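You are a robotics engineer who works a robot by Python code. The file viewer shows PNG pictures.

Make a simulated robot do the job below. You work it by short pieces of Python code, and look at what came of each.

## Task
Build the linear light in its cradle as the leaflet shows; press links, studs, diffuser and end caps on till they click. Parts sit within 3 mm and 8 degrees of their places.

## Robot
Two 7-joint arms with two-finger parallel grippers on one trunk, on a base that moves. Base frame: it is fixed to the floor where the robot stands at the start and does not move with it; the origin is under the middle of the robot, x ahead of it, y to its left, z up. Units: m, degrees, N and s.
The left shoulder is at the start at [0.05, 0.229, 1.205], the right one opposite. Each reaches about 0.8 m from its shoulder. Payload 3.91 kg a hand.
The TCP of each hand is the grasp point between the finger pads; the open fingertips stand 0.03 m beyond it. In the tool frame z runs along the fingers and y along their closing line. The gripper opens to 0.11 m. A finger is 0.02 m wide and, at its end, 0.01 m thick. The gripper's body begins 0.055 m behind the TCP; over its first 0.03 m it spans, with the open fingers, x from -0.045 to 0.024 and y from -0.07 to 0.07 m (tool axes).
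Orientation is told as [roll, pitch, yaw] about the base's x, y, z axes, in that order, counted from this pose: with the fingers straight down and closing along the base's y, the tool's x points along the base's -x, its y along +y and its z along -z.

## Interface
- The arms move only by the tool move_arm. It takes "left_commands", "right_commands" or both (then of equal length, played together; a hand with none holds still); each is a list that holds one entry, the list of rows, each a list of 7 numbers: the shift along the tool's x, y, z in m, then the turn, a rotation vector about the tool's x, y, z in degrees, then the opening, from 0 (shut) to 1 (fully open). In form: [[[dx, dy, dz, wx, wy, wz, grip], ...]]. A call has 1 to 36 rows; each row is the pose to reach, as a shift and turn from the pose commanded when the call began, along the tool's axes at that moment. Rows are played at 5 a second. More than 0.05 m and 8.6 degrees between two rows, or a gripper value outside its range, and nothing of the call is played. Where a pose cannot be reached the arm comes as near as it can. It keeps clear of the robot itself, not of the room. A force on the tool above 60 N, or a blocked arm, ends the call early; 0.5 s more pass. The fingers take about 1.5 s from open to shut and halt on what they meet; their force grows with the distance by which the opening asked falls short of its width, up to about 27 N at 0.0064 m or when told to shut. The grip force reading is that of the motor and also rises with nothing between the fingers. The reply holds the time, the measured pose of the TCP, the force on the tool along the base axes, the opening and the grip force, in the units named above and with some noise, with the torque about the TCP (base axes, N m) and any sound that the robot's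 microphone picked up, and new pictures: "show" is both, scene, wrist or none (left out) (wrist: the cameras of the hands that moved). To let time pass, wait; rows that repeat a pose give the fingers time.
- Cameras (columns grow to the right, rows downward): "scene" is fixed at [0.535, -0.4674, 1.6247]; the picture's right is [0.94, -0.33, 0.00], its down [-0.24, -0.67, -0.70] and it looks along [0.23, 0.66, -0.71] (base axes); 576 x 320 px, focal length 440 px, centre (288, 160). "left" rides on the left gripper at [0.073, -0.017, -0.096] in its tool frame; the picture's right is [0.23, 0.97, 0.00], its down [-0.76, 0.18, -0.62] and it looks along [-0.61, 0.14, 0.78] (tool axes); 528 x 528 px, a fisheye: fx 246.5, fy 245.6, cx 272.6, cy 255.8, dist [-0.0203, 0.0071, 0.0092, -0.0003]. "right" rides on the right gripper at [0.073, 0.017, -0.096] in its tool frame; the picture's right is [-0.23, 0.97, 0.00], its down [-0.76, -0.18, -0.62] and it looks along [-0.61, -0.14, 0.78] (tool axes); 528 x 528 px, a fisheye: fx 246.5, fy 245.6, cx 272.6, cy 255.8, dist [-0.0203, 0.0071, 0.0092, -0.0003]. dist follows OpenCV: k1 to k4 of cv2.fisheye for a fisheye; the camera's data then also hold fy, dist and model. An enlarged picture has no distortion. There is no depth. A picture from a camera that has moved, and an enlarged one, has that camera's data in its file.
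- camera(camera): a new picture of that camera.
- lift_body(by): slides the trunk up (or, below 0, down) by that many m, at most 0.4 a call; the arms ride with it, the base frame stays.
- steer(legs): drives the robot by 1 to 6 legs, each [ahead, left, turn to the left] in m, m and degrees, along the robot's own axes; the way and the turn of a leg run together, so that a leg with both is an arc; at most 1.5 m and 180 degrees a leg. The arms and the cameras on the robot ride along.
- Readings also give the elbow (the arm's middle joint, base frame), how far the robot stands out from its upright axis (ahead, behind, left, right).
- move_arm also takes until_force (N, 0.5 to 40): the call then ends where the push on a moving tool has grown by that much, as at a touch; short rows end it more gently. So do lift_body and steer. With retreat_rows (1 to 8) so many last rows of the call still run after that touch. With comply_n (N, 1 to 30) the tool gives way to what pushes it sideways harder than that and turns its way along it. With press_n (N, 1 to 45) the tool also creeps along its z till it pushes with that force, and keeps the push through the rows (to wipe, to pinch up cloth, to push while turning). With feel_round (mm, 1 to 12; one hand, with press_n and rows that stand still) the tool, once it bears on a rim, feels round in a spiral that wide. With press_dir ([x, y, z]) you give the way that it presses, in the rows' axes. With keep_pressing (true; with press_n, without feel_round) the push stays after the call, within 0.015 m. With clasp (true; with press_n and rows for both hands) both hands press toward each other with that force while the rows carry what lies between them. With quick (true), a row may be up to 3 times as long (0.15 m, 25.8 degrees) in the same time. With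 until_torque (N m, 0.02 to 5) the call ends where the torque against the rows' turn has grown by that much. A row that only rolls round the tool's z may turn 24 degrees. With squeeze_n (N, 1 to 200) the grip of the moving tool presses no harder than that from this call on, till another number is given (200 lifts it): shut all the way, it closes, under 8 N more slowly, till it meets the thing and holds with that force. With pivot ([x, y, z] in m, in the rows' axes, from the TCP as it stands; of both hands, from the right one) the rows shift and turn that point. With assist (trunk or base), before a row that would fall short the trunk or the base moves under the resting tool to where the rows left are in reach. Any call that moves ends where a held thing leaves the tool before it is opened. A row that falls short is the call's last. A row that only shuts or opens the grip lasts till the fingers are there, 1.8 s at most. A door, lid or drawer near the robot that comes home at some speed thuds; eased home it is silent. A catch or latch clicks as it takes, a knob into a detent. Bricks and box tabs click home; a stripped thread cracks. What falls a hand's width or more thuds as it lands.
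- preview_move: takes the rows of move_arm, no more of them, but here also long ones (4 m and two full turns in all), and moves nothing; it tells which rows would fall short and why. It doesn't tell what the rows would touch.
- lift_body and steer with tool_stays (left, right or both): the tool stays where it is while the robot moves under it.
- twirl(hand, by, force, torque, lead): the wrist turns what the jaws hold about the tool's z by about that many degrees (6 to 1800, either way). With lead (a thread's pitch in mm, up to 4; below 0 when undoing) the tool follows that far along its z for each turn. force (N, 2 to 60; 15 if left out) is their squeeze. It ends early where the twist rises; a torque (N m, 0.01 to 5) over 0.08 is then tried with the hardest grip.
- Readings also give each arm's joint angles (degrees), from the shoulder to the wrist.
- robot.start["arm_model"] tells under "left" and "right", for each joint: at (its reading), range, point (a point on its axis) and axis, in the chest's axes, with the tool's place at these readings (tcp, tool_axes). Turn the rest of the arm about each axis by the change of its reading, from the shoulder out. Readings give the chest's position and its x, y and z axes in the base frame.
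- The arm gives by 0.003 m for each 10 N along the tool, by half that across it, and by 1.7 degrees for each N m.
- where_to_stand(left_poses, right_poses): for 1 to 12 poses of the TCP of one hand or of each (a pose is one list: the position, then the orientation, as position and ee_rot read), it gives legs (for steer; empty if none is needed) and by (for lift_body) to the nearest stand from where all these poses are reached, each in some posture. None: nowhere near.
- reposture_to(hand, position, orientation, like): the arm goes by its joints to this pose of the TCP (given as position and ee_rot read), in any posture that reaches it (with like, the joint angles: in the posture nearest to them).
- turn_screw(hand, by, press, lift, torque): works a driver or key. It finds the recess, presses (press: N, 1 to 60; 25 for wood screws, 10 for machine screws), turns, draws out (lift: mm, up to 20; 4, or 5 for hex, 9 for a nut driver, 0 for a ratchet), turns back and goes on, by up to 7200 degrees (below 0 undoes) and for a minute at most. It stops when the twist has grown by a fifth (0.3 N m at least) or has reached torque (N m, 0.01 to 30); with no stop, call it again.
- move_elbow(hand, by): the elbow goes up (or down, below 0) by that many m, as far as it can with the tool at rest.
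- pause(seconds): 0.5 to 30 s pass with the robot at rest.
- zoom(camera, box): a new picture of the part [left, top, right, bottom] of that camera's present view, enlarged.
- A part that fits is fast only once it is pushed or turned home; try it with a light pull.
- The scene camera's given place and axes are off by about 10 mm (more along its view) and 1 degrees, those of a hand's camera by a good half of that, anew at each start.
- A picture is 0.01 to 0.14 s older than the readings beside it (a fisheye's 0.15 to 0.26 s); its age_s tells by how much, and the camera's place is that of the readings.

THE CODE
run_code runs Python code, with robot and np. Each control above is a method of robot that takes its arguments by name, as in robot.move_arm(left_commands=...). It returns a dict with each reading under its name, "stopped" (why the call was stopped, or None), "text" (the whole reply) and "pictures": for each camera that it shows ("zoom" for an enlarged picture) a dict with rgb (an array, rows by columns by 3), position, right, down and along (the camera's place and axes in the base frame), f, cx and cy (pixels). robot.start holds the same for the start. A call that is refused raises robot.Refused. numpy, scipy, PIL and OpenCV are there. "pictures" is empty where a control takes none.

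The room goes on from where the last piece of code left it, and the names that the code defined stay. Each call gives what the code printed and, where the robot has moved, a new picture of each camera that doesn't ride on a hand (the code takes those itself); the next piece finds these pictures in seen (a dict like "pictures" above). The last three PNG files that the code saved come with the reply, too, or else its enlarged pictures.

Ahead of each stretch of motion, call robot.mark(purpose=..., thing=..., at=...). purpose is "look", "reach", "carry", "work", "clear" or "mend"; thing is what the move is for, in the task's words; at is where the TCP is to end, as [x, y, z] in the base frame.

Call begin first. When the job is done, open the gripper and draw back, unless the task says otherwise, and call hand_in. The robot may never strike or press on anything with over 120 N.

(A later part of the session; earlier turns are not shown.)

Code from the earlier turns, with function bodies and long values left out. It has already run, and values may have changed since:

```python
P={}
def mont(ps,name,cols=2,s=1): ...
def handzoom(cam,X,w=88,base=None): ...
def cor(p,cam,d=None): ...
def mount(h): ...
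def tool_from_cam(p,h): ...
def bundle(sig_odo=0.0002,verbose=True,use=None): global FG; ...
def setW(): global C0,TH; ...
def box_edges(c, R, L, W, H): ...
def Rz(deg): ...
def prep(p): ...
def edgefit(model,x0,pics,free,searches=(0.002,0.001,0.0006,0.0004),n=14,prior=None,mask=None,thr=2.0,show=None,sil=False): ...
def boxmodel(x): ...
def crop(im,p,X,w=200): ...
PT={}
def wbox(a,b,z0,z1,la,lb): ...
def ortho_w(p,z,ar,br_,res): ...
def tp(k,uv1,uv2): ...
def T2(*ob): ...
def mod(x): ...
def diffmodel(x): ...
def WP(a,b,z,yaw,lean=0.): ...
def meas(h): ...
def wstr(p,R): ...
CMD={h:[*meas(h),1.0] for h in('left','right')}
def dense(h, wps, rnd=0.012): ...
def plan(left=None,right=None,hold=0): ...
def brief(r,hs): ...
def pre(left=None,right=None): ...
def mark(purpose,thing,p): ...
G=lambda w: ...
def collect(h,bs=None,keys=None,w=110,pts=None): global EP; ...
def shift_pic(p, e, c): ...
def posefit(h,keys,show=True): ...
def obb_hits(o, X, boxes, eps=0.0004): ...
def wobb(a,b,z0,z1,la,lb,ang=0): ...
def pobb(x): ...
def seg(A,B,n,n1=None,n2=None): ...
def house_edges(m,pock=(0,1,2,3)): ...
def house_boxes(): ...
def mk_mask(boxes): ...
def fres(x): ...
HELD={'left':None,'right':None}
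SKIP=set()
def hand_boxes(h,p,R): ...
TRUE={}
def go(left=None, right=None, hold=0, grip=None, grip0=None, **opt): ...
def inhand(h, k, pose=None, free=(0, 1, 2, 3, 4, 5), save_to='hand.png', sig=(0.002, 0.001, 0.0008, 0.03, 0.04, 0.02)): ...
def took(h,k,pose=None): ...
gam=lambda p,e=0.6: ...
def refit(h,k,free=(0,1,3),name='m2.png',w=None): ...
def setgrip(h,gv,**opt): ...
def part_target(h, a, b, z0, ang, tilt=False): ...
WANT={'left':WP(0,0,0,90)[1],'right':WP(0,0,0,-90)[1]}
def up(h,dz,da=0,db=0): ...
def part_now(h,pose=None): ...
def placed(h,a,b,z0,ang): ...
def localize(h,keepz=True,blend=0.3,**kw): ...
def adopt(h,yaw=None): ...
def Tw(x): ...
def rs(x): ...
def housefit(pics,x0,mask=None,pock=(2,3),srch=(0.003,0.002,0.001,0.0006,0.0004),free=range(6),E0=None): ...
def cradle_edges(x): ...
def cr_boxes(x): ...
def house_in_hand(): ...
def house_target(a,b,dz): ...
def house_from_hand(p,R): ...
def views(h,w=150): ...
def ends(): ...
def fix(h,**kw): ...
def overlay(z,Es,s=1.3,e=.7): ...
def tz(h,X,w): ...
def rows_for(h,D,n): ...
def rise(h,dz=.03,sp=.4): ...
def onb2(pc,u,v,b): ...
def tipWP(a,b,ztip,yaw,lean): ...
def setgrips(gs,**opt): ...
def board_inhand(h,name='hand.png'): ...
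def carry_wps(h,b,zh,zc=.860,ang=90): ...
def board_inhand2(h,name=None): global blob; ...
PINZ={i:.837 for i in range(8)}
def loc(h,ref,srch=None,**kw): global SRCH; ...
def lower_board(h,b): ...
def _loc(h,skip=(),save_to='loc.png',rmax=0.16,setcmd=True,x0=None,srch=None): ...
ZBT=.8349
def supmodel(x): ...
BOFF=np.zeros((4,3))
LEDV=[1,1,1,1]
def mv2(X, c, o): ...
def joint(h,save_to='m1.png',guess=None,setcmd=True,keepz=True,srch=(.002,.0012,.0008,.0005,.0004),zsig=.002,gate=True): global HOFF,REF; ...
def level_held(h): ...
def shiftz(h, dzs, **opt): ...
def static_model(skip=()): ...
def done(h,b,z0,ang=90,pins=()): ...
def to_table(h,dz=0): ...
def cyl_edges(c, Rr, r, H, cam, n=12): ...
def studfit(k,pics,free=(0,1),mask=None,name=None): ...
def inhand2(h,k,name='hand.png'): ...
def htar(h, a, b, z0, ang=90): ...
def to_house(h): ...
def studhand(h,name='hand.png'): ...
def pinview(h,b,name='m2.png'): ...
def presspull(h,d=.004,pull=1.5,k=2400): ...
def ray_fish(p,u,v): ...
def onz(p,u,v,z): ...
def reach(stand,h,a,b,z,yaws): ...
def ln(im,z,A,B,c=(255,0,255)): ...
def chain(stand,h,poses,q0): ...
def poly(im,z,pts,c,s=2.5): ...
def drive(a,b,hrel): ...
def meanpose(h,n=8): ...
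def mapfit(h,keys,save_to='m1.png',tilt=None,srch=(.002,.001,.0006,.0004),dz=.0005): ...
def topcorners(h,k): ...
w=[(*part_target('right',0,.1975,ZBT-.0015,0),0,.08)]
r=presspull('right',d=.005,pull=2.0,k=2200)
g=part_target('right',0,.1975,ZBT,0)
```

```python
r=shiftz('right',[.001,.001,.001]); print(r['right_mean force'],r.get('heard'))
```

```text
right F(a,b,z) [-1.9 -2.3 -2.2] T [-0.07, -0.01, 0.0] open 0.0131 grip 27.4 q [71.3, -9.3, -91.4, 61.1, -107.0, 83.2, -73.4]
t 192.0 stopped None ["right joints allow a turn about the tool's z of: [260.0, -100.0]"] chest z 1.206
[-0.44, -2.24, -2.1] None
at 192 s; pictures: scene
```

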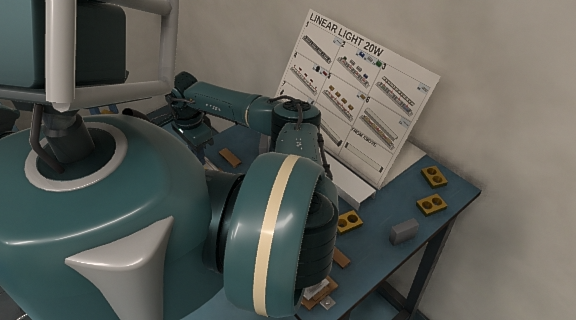

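```python
mark('clear','black stud',up('right',.03)[0])
r=shiftz('right',[-.002,-.002]); r=setgrip('right',G(.018)); print(r.get('heard'))
done('right',.1975,ZBT,0,pins=(0,)); BOFF[:]=0
joint('right',setcmd=False,guess=g,save_to=None); to_table('right',0)
x=PT['ref4']; yw=x[3]-180; LEAN=-15
wr=[(*up('right',.03),G(.018),.5),(*WP(.12,-.02,.91,-50,-5),G(.035)),(*WP(.31,-.235,.905,-100,-12),G(.05)),(*tipWP(x[0],x[1]-.005,.858,yw,LEAN),G(.054),.7),(*tipWP(x[0],x[1],.830,yw,LEAN),G(.054),.3)]
wl=[(*htar('left',-.01,.20,.88),0,.4),(*htar('left',0,.1575,.868),0,.4),(*htar('left',0,.1575,.853),0,.2)]
print(wstr(*wl[-1][:2])); pre(right=wr,left=wl)
pre(right=wr+[(*tipWP(x[0],x[1],.8055,yw,LEAN),G(.054))])
```

```text
right F(a,b,z) [-1.1 -1.5  2. ] T [-0.03, 0.02, -0.03] open 0.0131 grip 27.2 q [71.3, -9.2, -91.4, 61.3, -107.2, 83.1, -73.2]
t 192.5 stopped None ["right joints allow a turn about the tool's z of: [260.0, -100.0]"] chest z 1.2061
right F(a,b,z) [ 0.2 -0.2 -0.3] T [-0.05, 0.0, 0.0] open 0.0178 grip 0.2 q [71.2, -9.3, -91.5, 60.9, -107.2, 82.9, -73.4]
t 193.1 stopped None ["right joints allow a turn about the tool's z of: [260.0, -100.0]"] chest z 1.206
None
right in housing frame a 0.82 b 199.23 z 871.50 rpy -0.27 0.08 -0.20 | vs guess [0.36 1.79 0.78] n 131 0.98 0.038 housing [ 0.41 -1.66] -0.07
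   boards [[1.36, -0.18, -0.0], [1.24, 0.09, 0.06], [0.0, 0.0, 0.0], [0.0, 0.0, 0.0]] pts [('led', 144, [0.1, 1.2]), ('led', 66, [0.4, 0.7])]
a 0.62 b 156.14 z 891.44 rpy 0.00 0.00 90.06
24 every row is in reach
25 every row is in reach
at 193 s; pictures: scene, 1543_zoom.png, 1544_zoom.png, 1545_zoom.png
```

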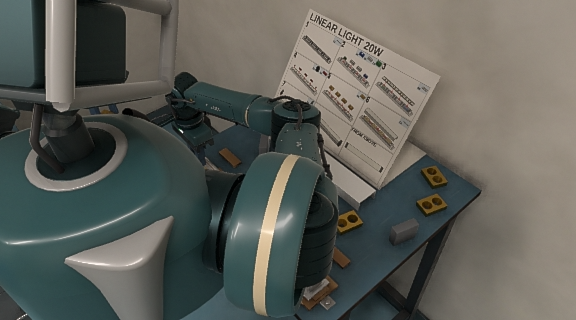

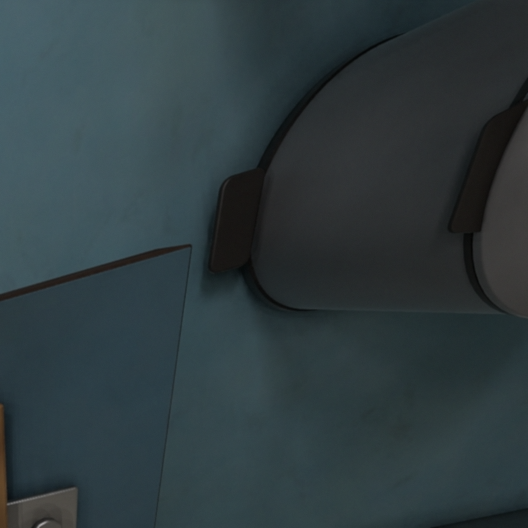

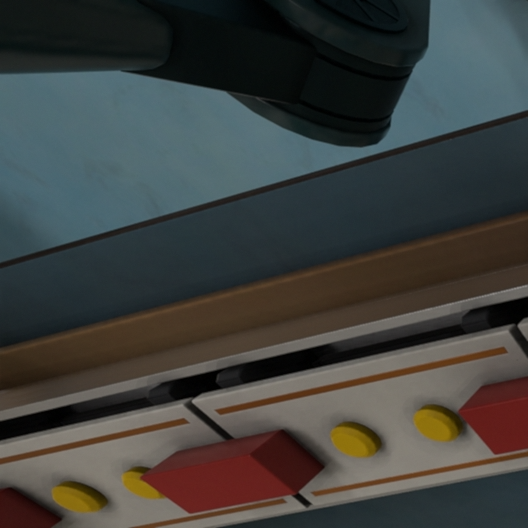

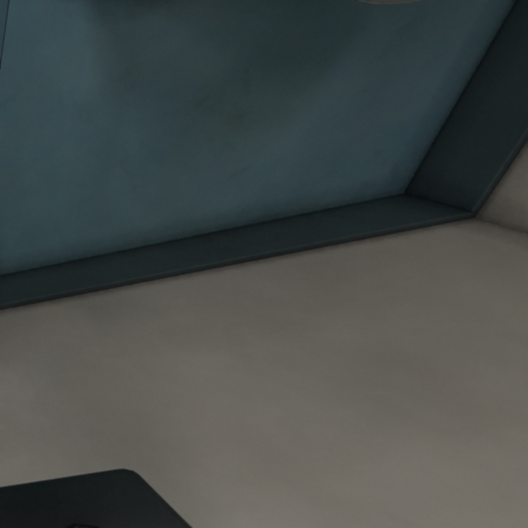

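```python
HOFF=np.array([.0003,0.,0.]); BOFF[:]=0
wl=[(*htar('left',-.01,.20,.88),0,.4),(*htar('left',0,.1575,.868),0,.4),(*htar('left',0,.1575,.853),0,.2)]
mark('reach','gold reflector',wr[-1][0]); r=go(right=wr,left=wl,hold=2); print(r.get('heard'))
print('read R',wstr(*meas('right')),'aim',wstr(*wr[-1][:2]),'| L',wstr(*meas('left')))
for k in('ref4',): print(k,topcorners('right',k),PT[k][:4])
mont([gam(P['right'],.6),gam(P['left'],.6)],'m1.png',2,1.4)
```

```text
left F(a,b,z) [-0.8  0.9 -0.5] T [-0.01, -0.02, 0.07] open 0.0394 grip 26.7 q [78.0, 27.8, -97.8, 100.6, -103.4, 79.0, -50.1]
right F(a,b,z) [ 0.7 -1.1  1.2] T [0.02, -0.03, 0.0] open 0.0539 grip 0.1 q [61.7, 53.4, -71.0, 55.6, -93.1, 64.6, -33.3]
t 198.4 stopped None ["left joints allow a turn about the tool's z of: [120.0, -240.0]", "right joints allow a turn about the tool's z of: [200.0, -130.0]"] chest z 1.2065
   left est a 1.83 b 153.41 z 891.40 rpy 0.08 -0.17 89.86 | off aim mm [ 1.51 -4.38 -0.04] rows 26
   right est a 421.89 b -206.77 z 863.22 rpy -0.02 14.85 -113.84 | off aim mm [-1.63 -0.3   4.25] rows 26
None
read R a 420.51 b -205.61 z 863.19 rpy 0.20 14.91 -113.70 aim a 423.52 b -206.47 z 858.98 rpy 0.00 15.00 -113.73 | L a 0.88 b 154.08 z 892.39 rpy -0.23 -0.12 89.69
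ref4 ((426.6802673339844, -200.999755859375), (58.95875549316406, 40.70331573486328), 66.3436050415039) [ 0.4266 -0.1994  0.7974 66.2749]
at 198 s; pictures: scene, m1.png
```

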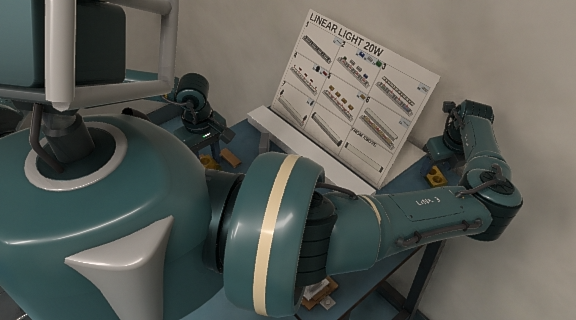

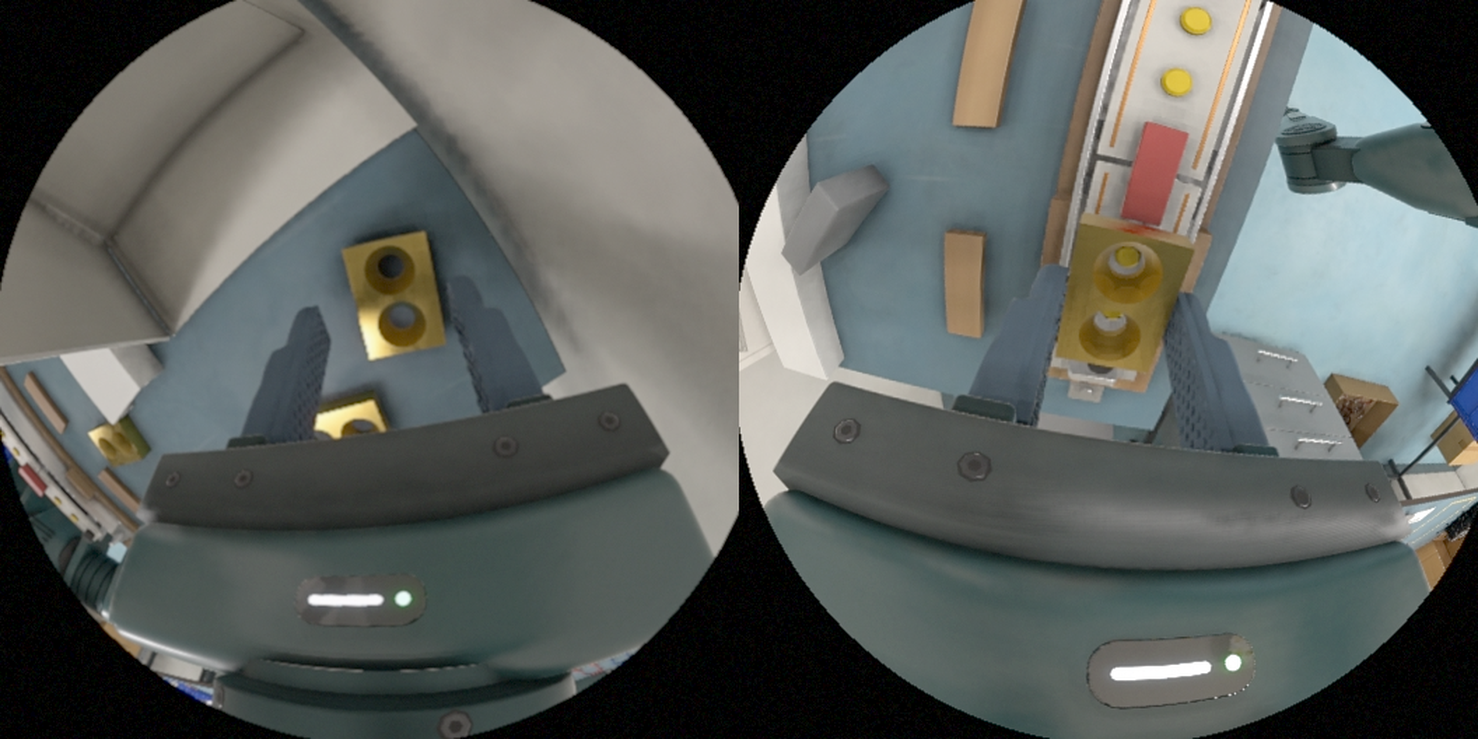

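```python
SKIP-={'link1','link2','link3'}
PT['ref4'][:2]=[.4266,-.2007]; old3=PT['ref3'].copy()
mapfit('right',['ref4'],dz=-.002,srch=(.001,.0006,.0004),save_to='m3.png'); PT['ref3'][1]+=PT['ref4'][1]+.19937
CMD['right'][0]=TRUE['right'][0].copy()
to_house('left'); LEDV[0]=0
gp=meas('left'); joint('left',guess=(gp[0]+[0,0,-.001],gp[1]),keepz=False); inhand2('left','ref1'); part_now('left')
```

```text
ref4 [ 426.68 -201.21] 66.17 was [ 426.6 -200.7] 66.27
true a 420.51 b -205.61 z 863.22 rpy 0.20 14.91 -113.70 60 1.0 0.135
left in housing frame a 2.02 b 153.52 z 891.15 rpy -0.26 0.00 89.83 | vs guess [ 1.14 -0.56 -0.24] n 395 0.83 0.066 housing [-0.25  1.06] -0.11
   boards [[0.14, -0.24, -0.24], [0.39, -0.61, -0.32], [0.0, 0.0, 0.0], [0.0, 0.0, 0.0]] pts [('led', 66, [-0.0, 0.1])]
ref1 in hand c [ 0.33  0.04 31.51] moved [ 0.05 -0.03  0.  ] [0.   0.   0.09] n 93 1.0 0.036
   ref1 bottom centre [  2.21 153.17 852.71] roll,pitch,yaw [-0.69  0.18 89.61]
at 198 s; pictures: m3.png, m1.png, hand.png
```

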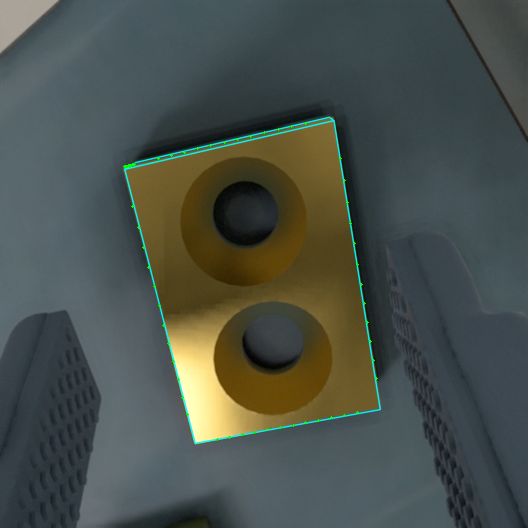

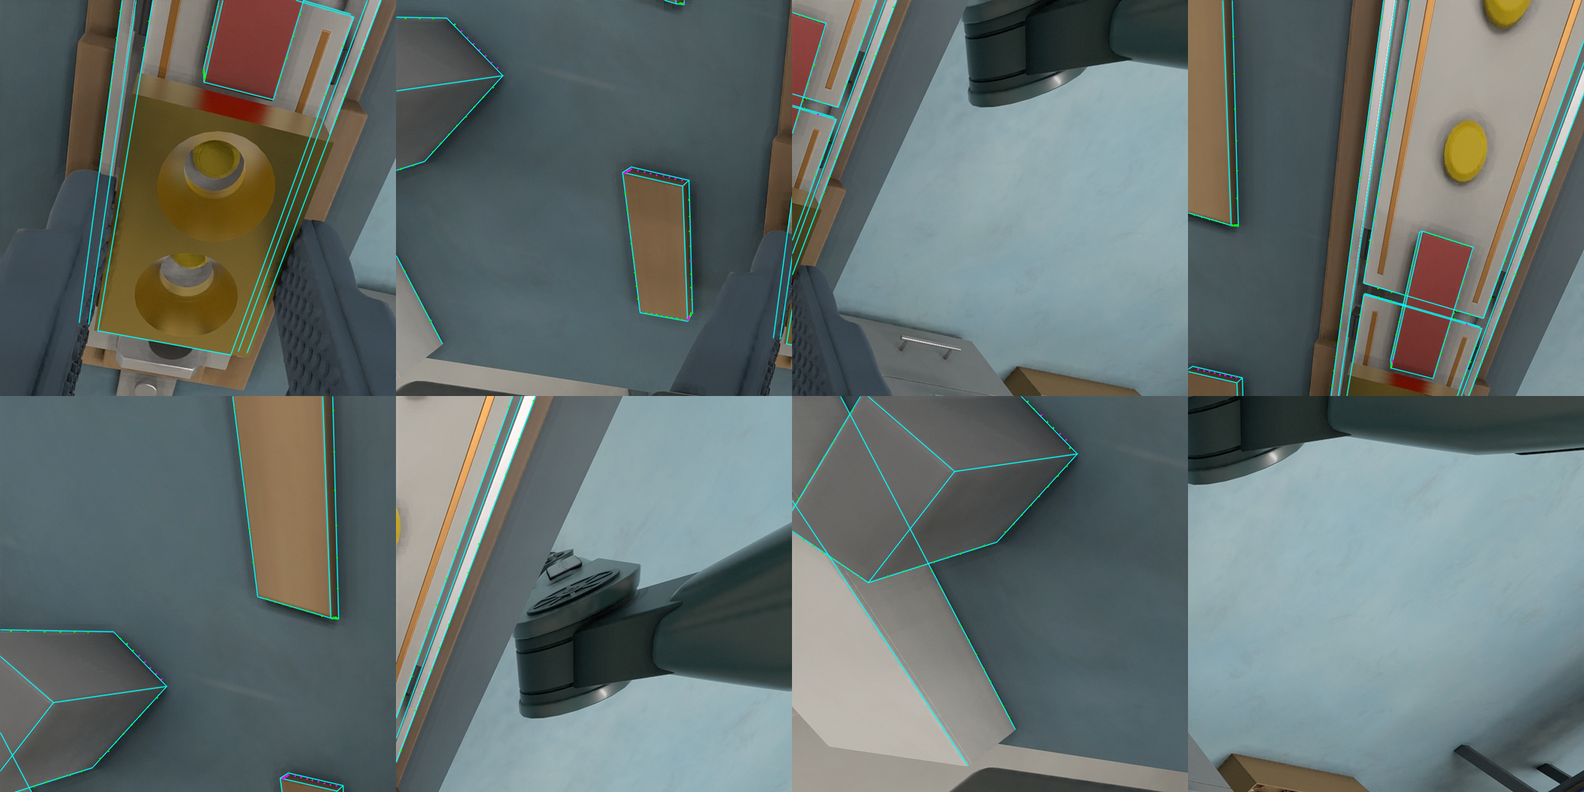

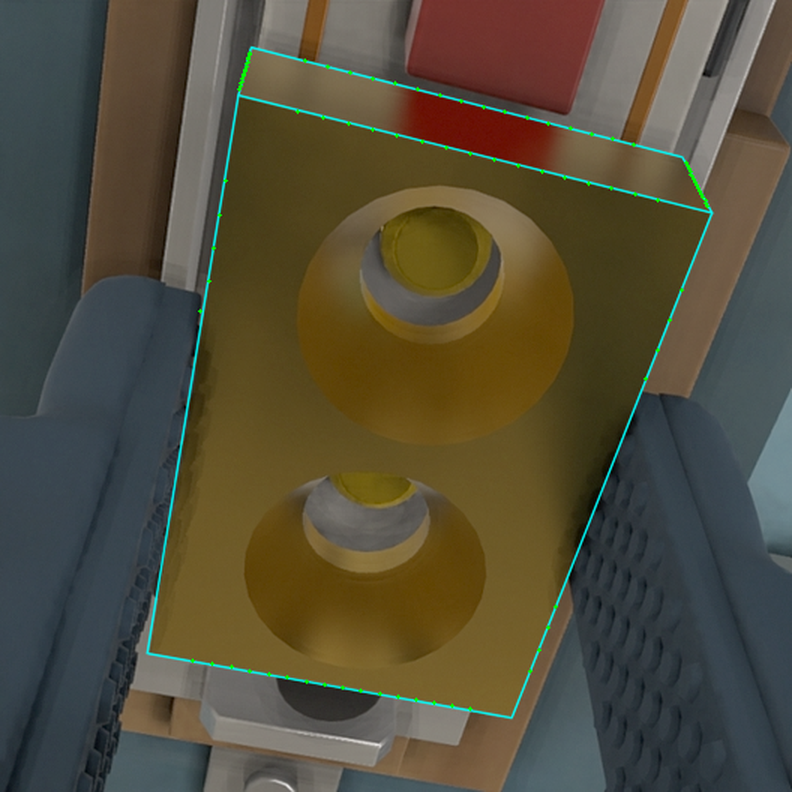

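```python
x=PT['ref4']; yw=x[3]-180; CMD['right'][0][2]=.8626
wr=[(*tipWP(x[0],x[1],.823,yw,LEAN),G(.054),.15),(*tipWP(x[0],x[1],.806,yw,LEAN),G(.054),.15)]
wl=[(*part_target('left',0,.1575,.8495,90),0,.06),(*part_target('left',0,.1575,.8405,90),0,.08)]
mark('carry','gold reflector',wl[-1][0]); r=go(right=wr,left=wl,hold=2); print(r.get('heard'))
assert abs(r['right_wrist_force'][2])<2
joint('left',save_to=None); inhand2('left','ref1'); part_now('left')
print('read R',wstr(*meas('right')),'aim',wstr(*wr[-1][:2])); print(topcorners('right','ref4'))
```

```text
left F(a,b,z) [-0.4 -0.3 -1.2] T [0.02, -0.01, 0.0] open 0.0394 grip 27.0 q [76.9, 28.4, -98.5, 100.0, -104.5, 77.8, -50.4]
right F(a,b,z) [0.4 0.1 0.5] T [0.0, 0.0, -0.02] open 0.0539 grip 0.1 q [59.7, 50.4, -70.8, 49.7, -92.3, 62.0, -37.1]
t 200.5 stopped None ["left joints allow a turn about the tool's z of: [120.0, -230.0]", "right joints allow a turn about the tool's z of: [210.0, -130.0]"] chest z 1.2065
   left est a -1.30 b 159.92 z 879.53 rpy -0.32 0.01 90.47 | off aim mm [-1.28  2.07  0.59] rows 10
   right est a 424.29 b -207.44 z 836.42 rpy 0.19 14.93 -113.83 | off aim mm [0.74 0.87 1.44] rows 10
None
left in housing frame a -0.63 b 158.21 z 879.05 rpy -0.26 -0.05 90.31 | vs guess [-0.62  0.36  0.11] n 365 0.83 0.07 housing [-0.18  1.27] -0.08
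   boards [[0.19, -0.63, -0.31], [0.4, -0.91, -0.32], [0.0, 0.0, 0.0], [0.0, 0.0, 0.0]] pts [('led', 66, [-0.1, 0.3])]
ref1 in hand c [ 0.32  0.1  31.51] moved [-0.01  0.06  0.  ] [ 0.    0.   -0.08] n 93 1.0 0.026
   ref1 bottom centre [ -0.51 157.9  840.61] roll,pitch,yaw [-0.68  0.13 90.17]
read R a 424.29 b -207.44 z 836.38 rpy 0.19 14.93 -113.83 aim a 423.55 b -208.31 z 834.98 rpy 0.00 15.00 -113.83
((426.0942077636719, -199.98785400390625), (59.38077926635742, 41.011043548583984), 66.25433349609375)
at 201 s; pictures: scene, hand.png
```

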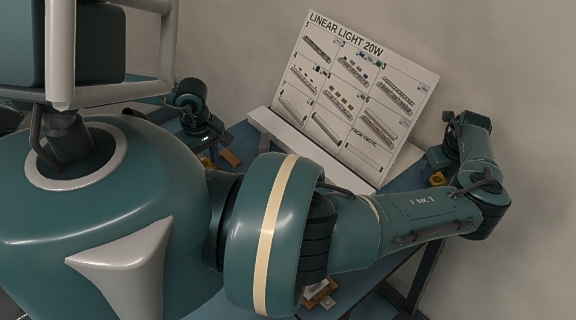

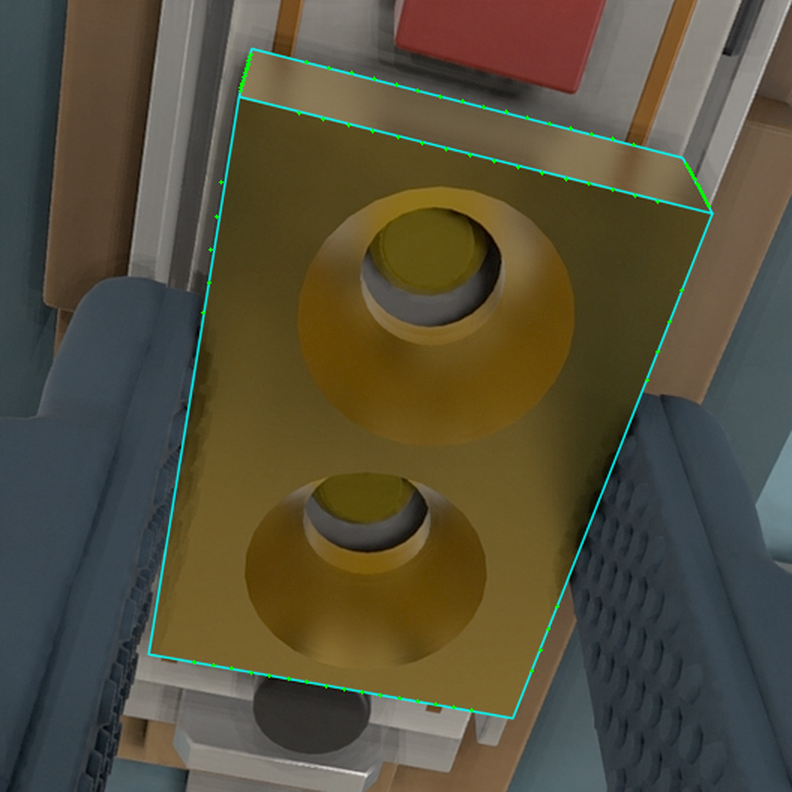

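```python
wl=[(*part_target('left',.0002,.1570,.8385,90),0,.04),(*part_target('left',.0002,.1570,ZBT-.0008,90),0,.05)]
mark('carry','gold reflector',wl[-1][0]); r=go(left=wl,until_force=3,hold=1); print(r.get('heard'))
g=part_target('left',0,.1572,ZBT,90)
joint('left',save_to=None,setcmd=False,guess=g); inhand2('left','ref1'); part_now('left')
PT['ref4'][:2]=[.4258,-.2003]; mapfit('right',['ref4'],dz=-.002,srch=(.001,.0006,.0004),save_to='m3.png')
```

```text
left F(a,b,z) [-0.6 -0.1  2.4] T [0.06, 0.05, 0.01] open 0.0394 grip 27.4 q [76.4, 27.9, -98.8, 99.3, -105.0, 77.4, -50.4]
t 202.1 stopped None ["left joints allow a turn about the tool's z of: [120.0, -230.0]"] chest z 1.2048
   left est a 1.83 b 156.81 z 873.61 rpy -0.12 -0.22 90.12 | off aim mm [ 1.58 -0.53  1.07] rows 7
None
left in housing frame a 0.35 b 157.47 z 873.89 rpy -0.23 -0.11 90.33 | vs guess [ 0.3  -0.07  0.55] n 362 0.82 0.062 housing [-0.21  1.36] -0.1
   boards [[0.18, -0.73, -0.33], [0.4, -1.04, -0.32], [0.0, 0.0, 0.0], [0.0, 0.0, 0.0]] pts [('led', 66, [-0.1, 0.2])]
ref1 in hand c [ 0.29  0.09 31.51] moved [-0.03 -0.01  0.  ] [0.   0.   0.03] n 93 1.0 0.041
   ref1 bottom centre [  0.46 157.24 835.45] roll,pitch,yaw [-0.65  0.07 90.16]
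ref4 [ 426.31 -200.23] 66.06 was [ 425.8 -200.3] 66.17
true a 424.26 b -207.62 z 835.35 rpy 0.20 14.94 -113.83 60 1.0 0.153
at 202 s; pictures: scene, hand.png, m3.png
```

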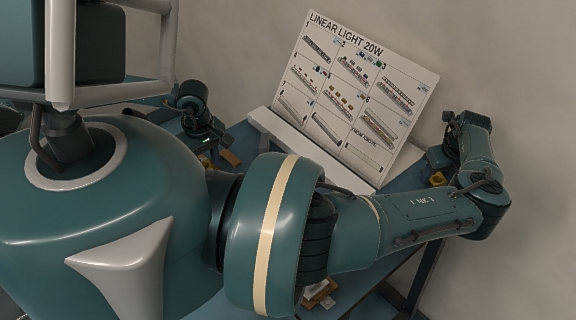

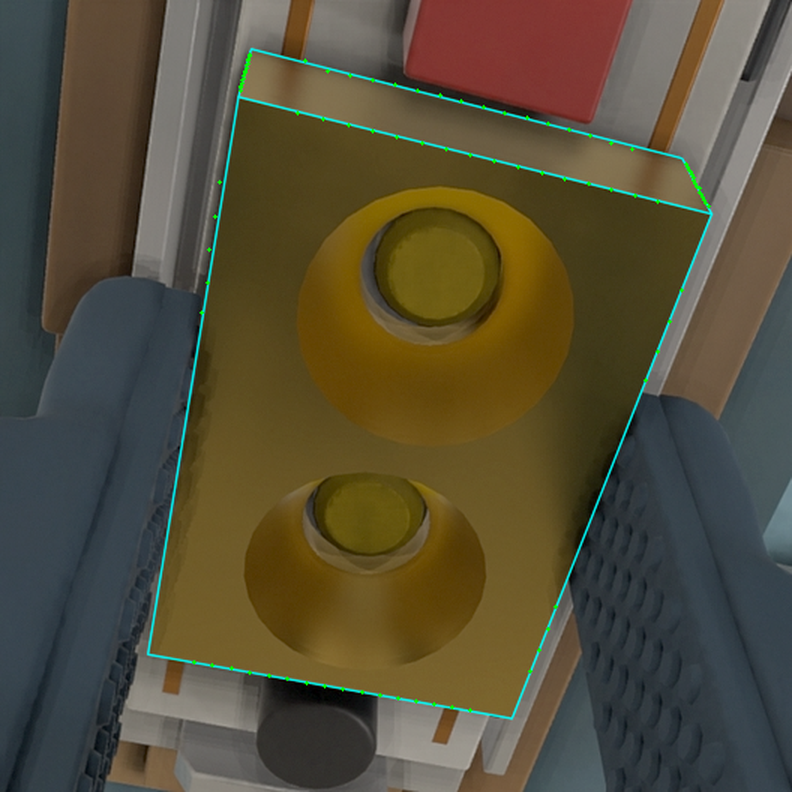

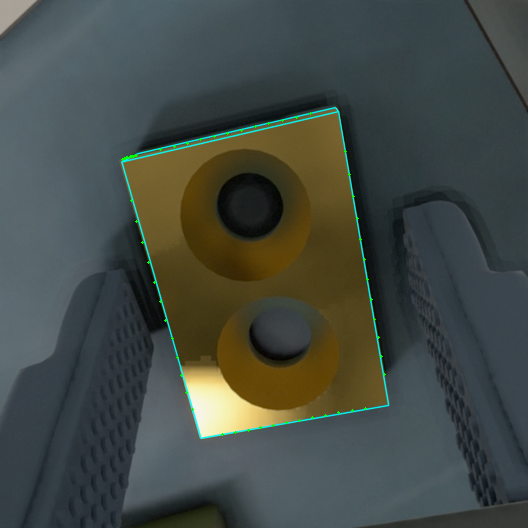

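```python
mark('reach','gold reflector',CMD['right'][0])
r=setgrips({'left':G(.050),'right':0},squeeze_n=27); print(r.get('heard'))
to_table('left',0); done('left',.1572,ZBT); SKIP.discard('ref1')
print(topcorners('right','ref4'))
p,R=meas('right'); 
mapfit('right',['ref4'],dz=-.001,srch=(.0015,.001,.0006,.0004),save_to='m3.png')
took('right','ref4',TRUE['right']); print(HELD['right'])
```

```text
left F(a,b,z) [ 0.6 -0.7  0.4] T [0.0, -0.01, -0.04] open 0.0505 grip 0.1 q [76.3, 27.8, -98.8, 99.0, -104.8, 77.4, -51.0]
right F(a,b,z) [-0.5 -0.4 -0.8] T [0.01, 0.0, -0.03] open 0.0396 grip 27.4 q [59.7, 50.4, -70.8, 49.7, -92.3, 62.0, -37.1]
t 202.9 stopped None ["left joints allow a turn about the tool's z of: [120.0, -230.0]", "right joints allow a turn about the tool's z of: [210.0, -130.0]"] chest z 1.2047
None
((426.96234130859375, -200.7732696533203), (59.534358978271484, 40.938232421875), 65.91153717041016)
ref4 [ 426.84 -200.75] 65.93 was [ 426.31 -200.23] 66.06
true a 424.25 b -207.63 z 835.61 rpy 0.20 14.93 -113.83 42 0.98 0.082
('ref4', array([-0.001 , -0.0005,  0.0321]), array([[ 0.9662,  0.004 ,  0.2577],
       [ 0.0032, -1.    ,  0.0034],
       [ 0.2577, -0.0025, -0.9662]]))
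at 203 s; pictures: scene, m3.png
```

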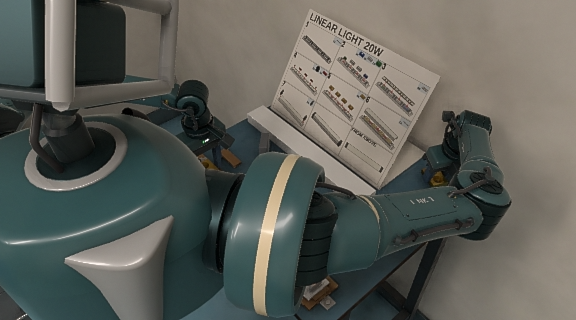

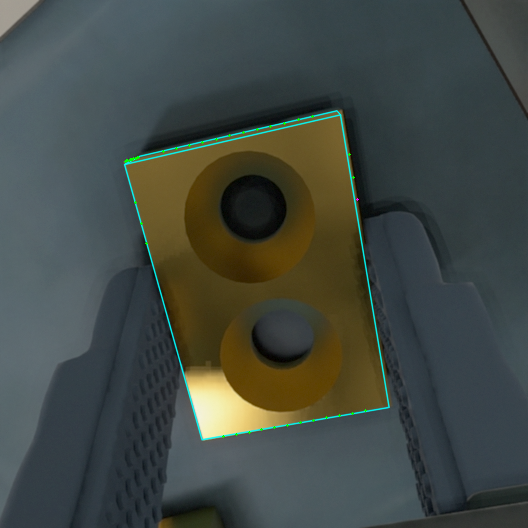

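```python
def topfit(h,name='hand.png',free=(0,1,2,3)):
    k,c,Rr=HELD[h]; p,R=meas(h); L,Wd,H=PT[k][4:7]; z=cor(handzoom(h,p+R@c,135,cor(P[h],h)),h)
    HB=hand_boxes(h,p,R)[:3]; HB=[(b[0],b[1],b[2]-np.array([.0015,.002,.001])) for b in HB]
    def pose_(x): return c+Rr@x[:3],Rr@Rz(np.degrees(x[3]))
    def mod(x):
        cc,RR=pose_(x); Q=[p+R@(cc+RR@np.array([sx*L/2,sy*Wd/2,H/2])) for sx,sy in((1,1),(-1,1),(-1,-1),(1,-1))]
        return [(Q[i],Q[(i+1)%4],None,None) for i in range(4)]
    x,inf=edgefit(mod,np.full(4,1e-4),[z],free,searches=(.0015,.001,.0005,.0003),n=24,mask=mk_mask(HB),thr=4)
    cc,RR=pose_(x); HELD[h]=(k,cc,RR); print(k,'in hand',(cc*1e3).round(2),'moved',(x[:3]*1e3).round(2),np.degrees(x[3]).round(2),inf['n'],round(inf['inl'],2),round(inf['med'],3))
    if name: mont(inf['ims'],name,1,1.5)
topfit('right')
WANT['right']=WP(0,0,0,-90,LEAN)[1]
wr=[(*up('right',.035,-.003,-.005),0,.5),(*WP(.31,-.235,.905,-108,LEAN),0),(*WP(.14,-.08,.91,-95,LEAN),0),(*htar('right',0,.0525,.870),0,.9),(*htar('right',0,.0525,.855),0,.2)]
wl=[(*up('left',.035),G(.05),.4),(*WP(-.05,.33,.93,100),G(.05),.8)]
print(wstr(*wr[-1][:2])); pre(right=wr,left=wl)
```

```text
ref4 in hand [ 0.25 -0.03 30.71] moved [ 0.81 -0.49  1.67] 0.28 66 1.0 0.02
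a -0.09 b 45.66 z 891.53 rpy 0.00 15.00 -90.20
20 every row is in reach
at 203 s; pictures: scene, hand.png
```

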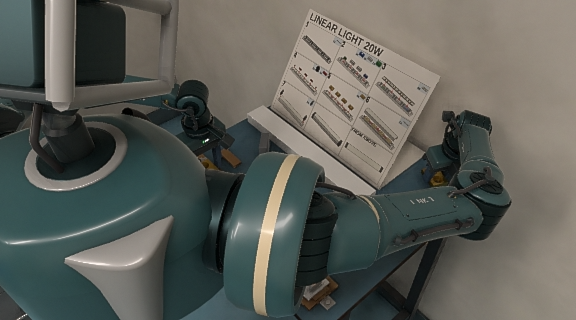

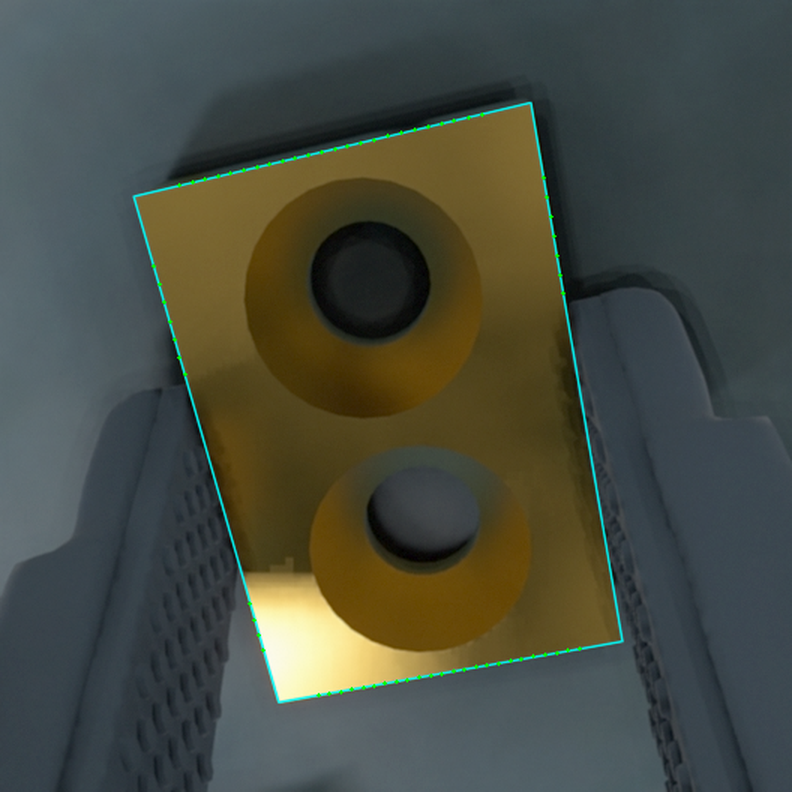

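```python
CMD['right'][0][2]=.834
wr=[(*up('right',.035,-.003,-.005),0,.5),(*WP(.31,-.235,.905,-108,LEAN),0),(*WP(.14,-.08,.91,-95,LEAN),0),(*htar('right',-.002,.0525,.871),0,.9),(*htar('right',-.002,.0525,.857),0,.2)]
mark('carry','gold reflector',wr[-1][0]); r=go(right=wr,left=wl,hold=2); print(r.get('heard'))
to_house('right'); LEDV[1]=0; BOFF[:]=0
gp=meas('right'); print('read',wstr(*gp)); joint('right',guess=(gp[0]+[0,0,-.001],gp[1]),keepz=False); topfit('right'); part_now('right')
```

```text
left F(a,b,z) [-1.  -0.3  0. ] T [0.01, 0.0, -0.02] open 0.0505 grip 0.0 q [82.7, 49.3, -95.2, 95.1, -95.6, 80.1, -68.4]
right F(a,b,z) [-0.7  0.1  0.2] T [0.01, 0.03, 0.0] open 0.0396 grip 27.1 q [60.1, 26.4, -84.3, 116.1, -125.7, 81.7, 32.3]
t 207.4 stopped None ["left joints allow a turn about the tool's z of: [100.0, -240.0]", "right joints allow a turn about the tool's z of: [180.0, -240.0]"] chest z 1.2043
   left est a -49.63 b 328.16 z 928.61 rpy 0.25 0.38 99.98 | off aim mm [ 0.37 -1.84 -1.39] rows 22
   right est a -2.11 b 47.72 z 892.71 rpy 0.31 15.16 -89.84 | off aim mm [-0.02  2.06 -0.82] rows 22
None
read a -2.11 b 47.72 z 893.56 rpy 0.31 15.16 -89.84
right in housing frame a -1.60 b 45.04 z 892.34 rpy -0.29 15.26 -90.27 | vs guess [ 0.5  -2.69 -0.23] n 206 0.86 0.118 housing [1.3  4.51] 0.27
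   boards [[0.55, 0.0, 1.19], [-2.25, -0.46, -0.35], [-0.0, -2.63, -0.08], [0.0, 0.0, 0.0]] pts []
ref4 in hand [ 0.05 -0.07 31.  ] moved [-0.11  0.05 -0.33] 0.02 66 1.0 0.033
   ref4 bottom centre [ -1.85  53.29 855.51] roll,pitch,yaw [ 0.48 -0.33 89.93]
at 207 s; pictures: scene, m1.png, hand.png
```

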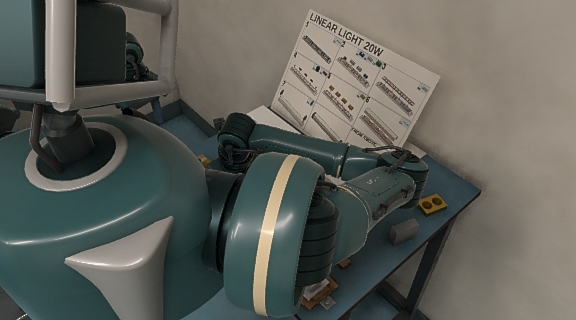

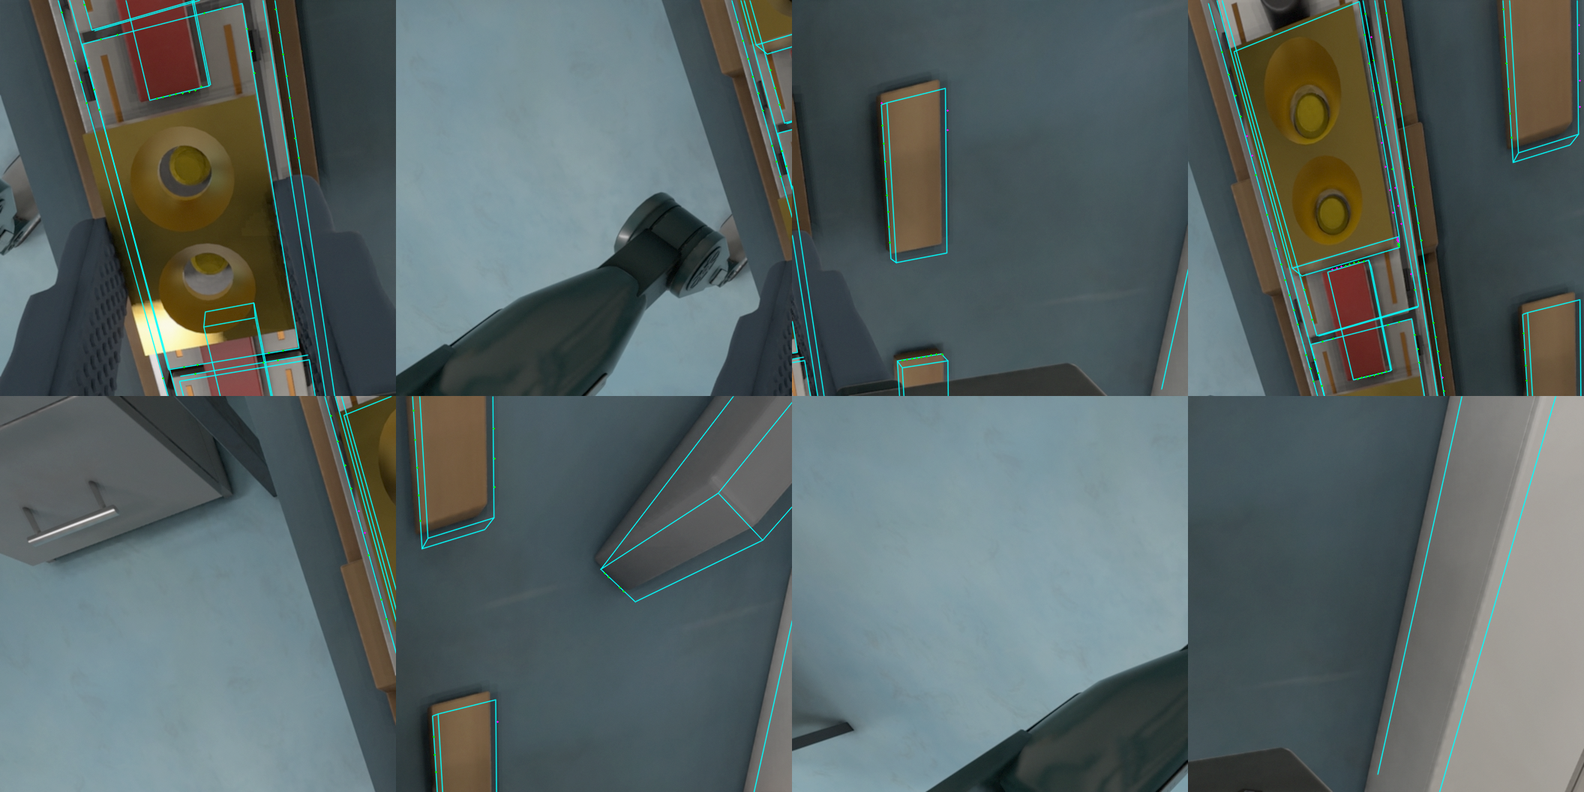

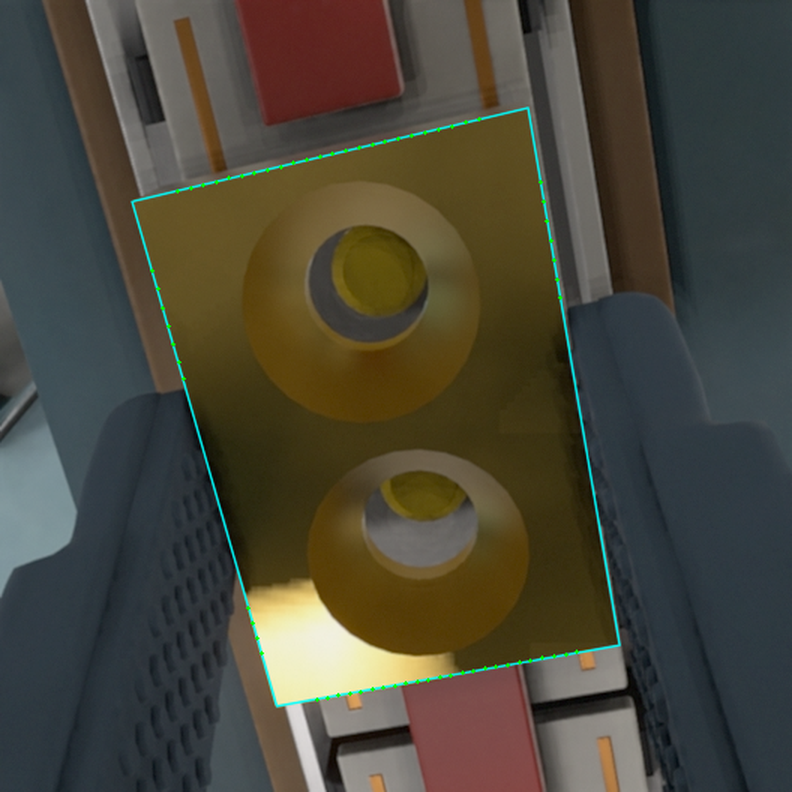

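```python
for da,db in((-.0005,.044),(0.001,.0445),(-.002,.044)):
    HOFF=np.array([0,.0005,0.]); BOFF[:]=0
    joint('right',guess=WP(da,db,.8922,-90.1,LEAN),setcmd=False,gate=False); part_now('right')
```

```text
right in housing frame a -0.42 b 45.71 z 892.65 rpy 1.10 14.42 -89.63 | vs guess [0.08 1.71 0.45] n 380 0.89 0.082 housing [-3.61  1.99] -0.65
   boards [[-0.85, -0.0, 0.84], [0.51, 1.96, -0.04], [-0.02, -0.07, -0.46], [0.0, 0.0, 0.0]] pts []
   ref4 bottom centre [  0.16  53.42 855.71] roll,pitch,yaw [-0.87  0.51 90.2 ]
right in housing frame a 0.16 b 45.31 z 892.14 rpy 0.53 14.82 -89.84 | vs guess [-0.84  0.81 -0.06] n 437 0.83 0.086 housing [-0.39  1.31] -0.19
   boards [[0.17, -0.6, -0.36], [0.42, -0.69, -0.21], [0.16, 0.39, -0.32], [0.0, 0.0, 0.0]] pts []
   ref4 bottom centre [  0.39  53.28 855.26] roll,pitch,yaw [-0.32  0.12 90.14]
right in housing frame a -0.13 b 46.53 z 895.04 rpy -1.02 13.51 -90.12 | vs guess [1.87 2.53 2.84] n 284 0.84 0.117 housing [0.06 2.4 ] -0.48
   boards [[0.52, 0.0, 1.43], [1.49, 0.81, 4.49], [0.0, -1.94, 0.27], [0.0, 0.0, 0.0]] pts []
   ref4 bottom centre [ -0.88  53.65 857.99] roll,pitch,yaw [ 1.19  1.42 90.26]
at 207 s; pictures: m1.png
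```

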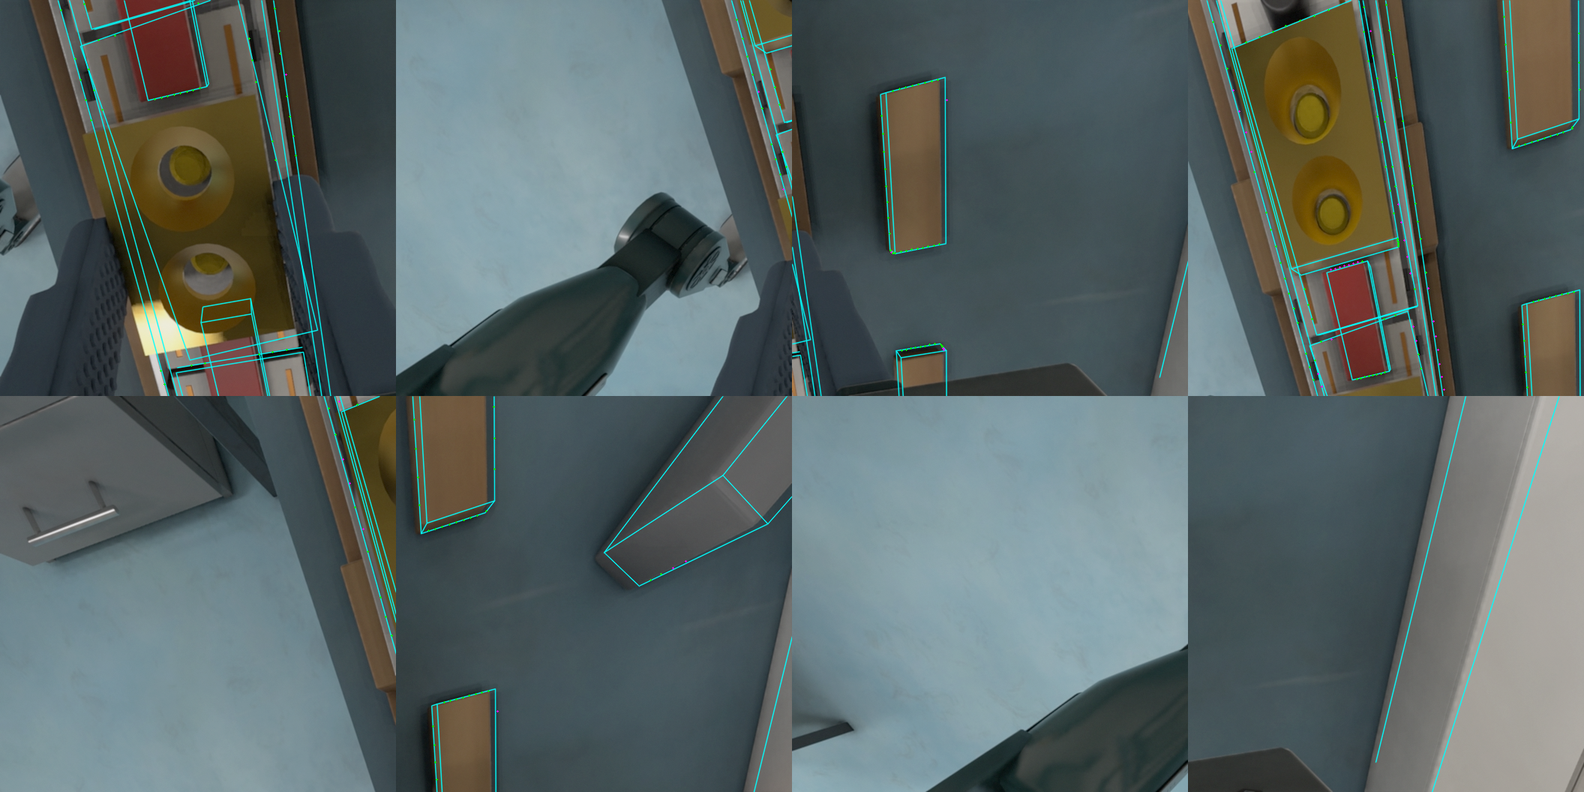

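```python
HOFF=np.array([-.0003,.0011,-.002]); BOFF[:]=0; CMD['right'][1]=WP(0,0,0,-90.0,LEAN)[1]
joint('right',guess=WP(.0002,.0452,.8922,-89.9,LEAN),keepz=False,save_to=None,srch=(.001,.0006,.0004)); part_now('right')
wr=[(*part_target('right',.0003,.0521,.8495,90),0,.08),(*part_target('right',.0003,.0521,.8400,90),0,.08)]
mark('carry','gold reflector',wr[-1][0]); r=go(right=wr,hold=2)
joint('right',save_to=None,srch=(.0012,.0008,.0005,.0004)); topfit('right'); part_now('right')
```

```text
right in housing frame a 0.16 b 45.33 z 892.14 rpy 0.53 14.81 -89.84 | vs guess [-0.04  0.13 -0.06] n 436 0.83 0.083 housing [-0.4   1.29] -0.19
   boards [[0.16, -0.62, -0.36], [0.42, -0.68, -0.21], [0.17, 0.4, -0.31], [0.0, 0.0, 0.0]] pts []
   ref4 bottom centre [  0.39  53.29 855.25] roll,pitch,yaw [-0.32  0.12 90.14]
right F(a,b,z) [ 0.2 -0.6  0.1] T [-0.01, -0.02, -0.04] open 0.0396 grip 27.2 q [58.5, 26.6, -85.4, 115.0, -127.7, 80.1, 32.3]
t 209.3 stopped None ["right joints allow a turn about the tool's z of: [180.0, -240.0]"] chest z 1.2043
   right est a -0.35 b 42.15 z 876.70 rpy 0.37 14.68 -90.35 | off aim mm [-0.73 -1.86 -0.16] rows 9
right in housing frame a 0.11 b 44.00 z 876.43 rpy 0.43 14.78 -90.31 | vs guess [-0.27 -0.02 -0.43] n 373 0.92 0.066 housing [-0.5   1.44] -0.25
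   boards [[0.17, -0.52, -0.39], [0.4, -0.73, -0.27], [0.17, 0.17, -0.32], [0.0, 0.0, 0.0]] pts []
ref4 in hand [ 1.44  0.48 29.31] moved [ 0.9  -0.55  1.99] 0.05 67 1.0 0.02
   ref4 bottom centre [  0.89  52.84 841.53] roll,pitch,yaw [-0.22  0.16 89.74]
at 209 s; pictures: scene, hand.png
```

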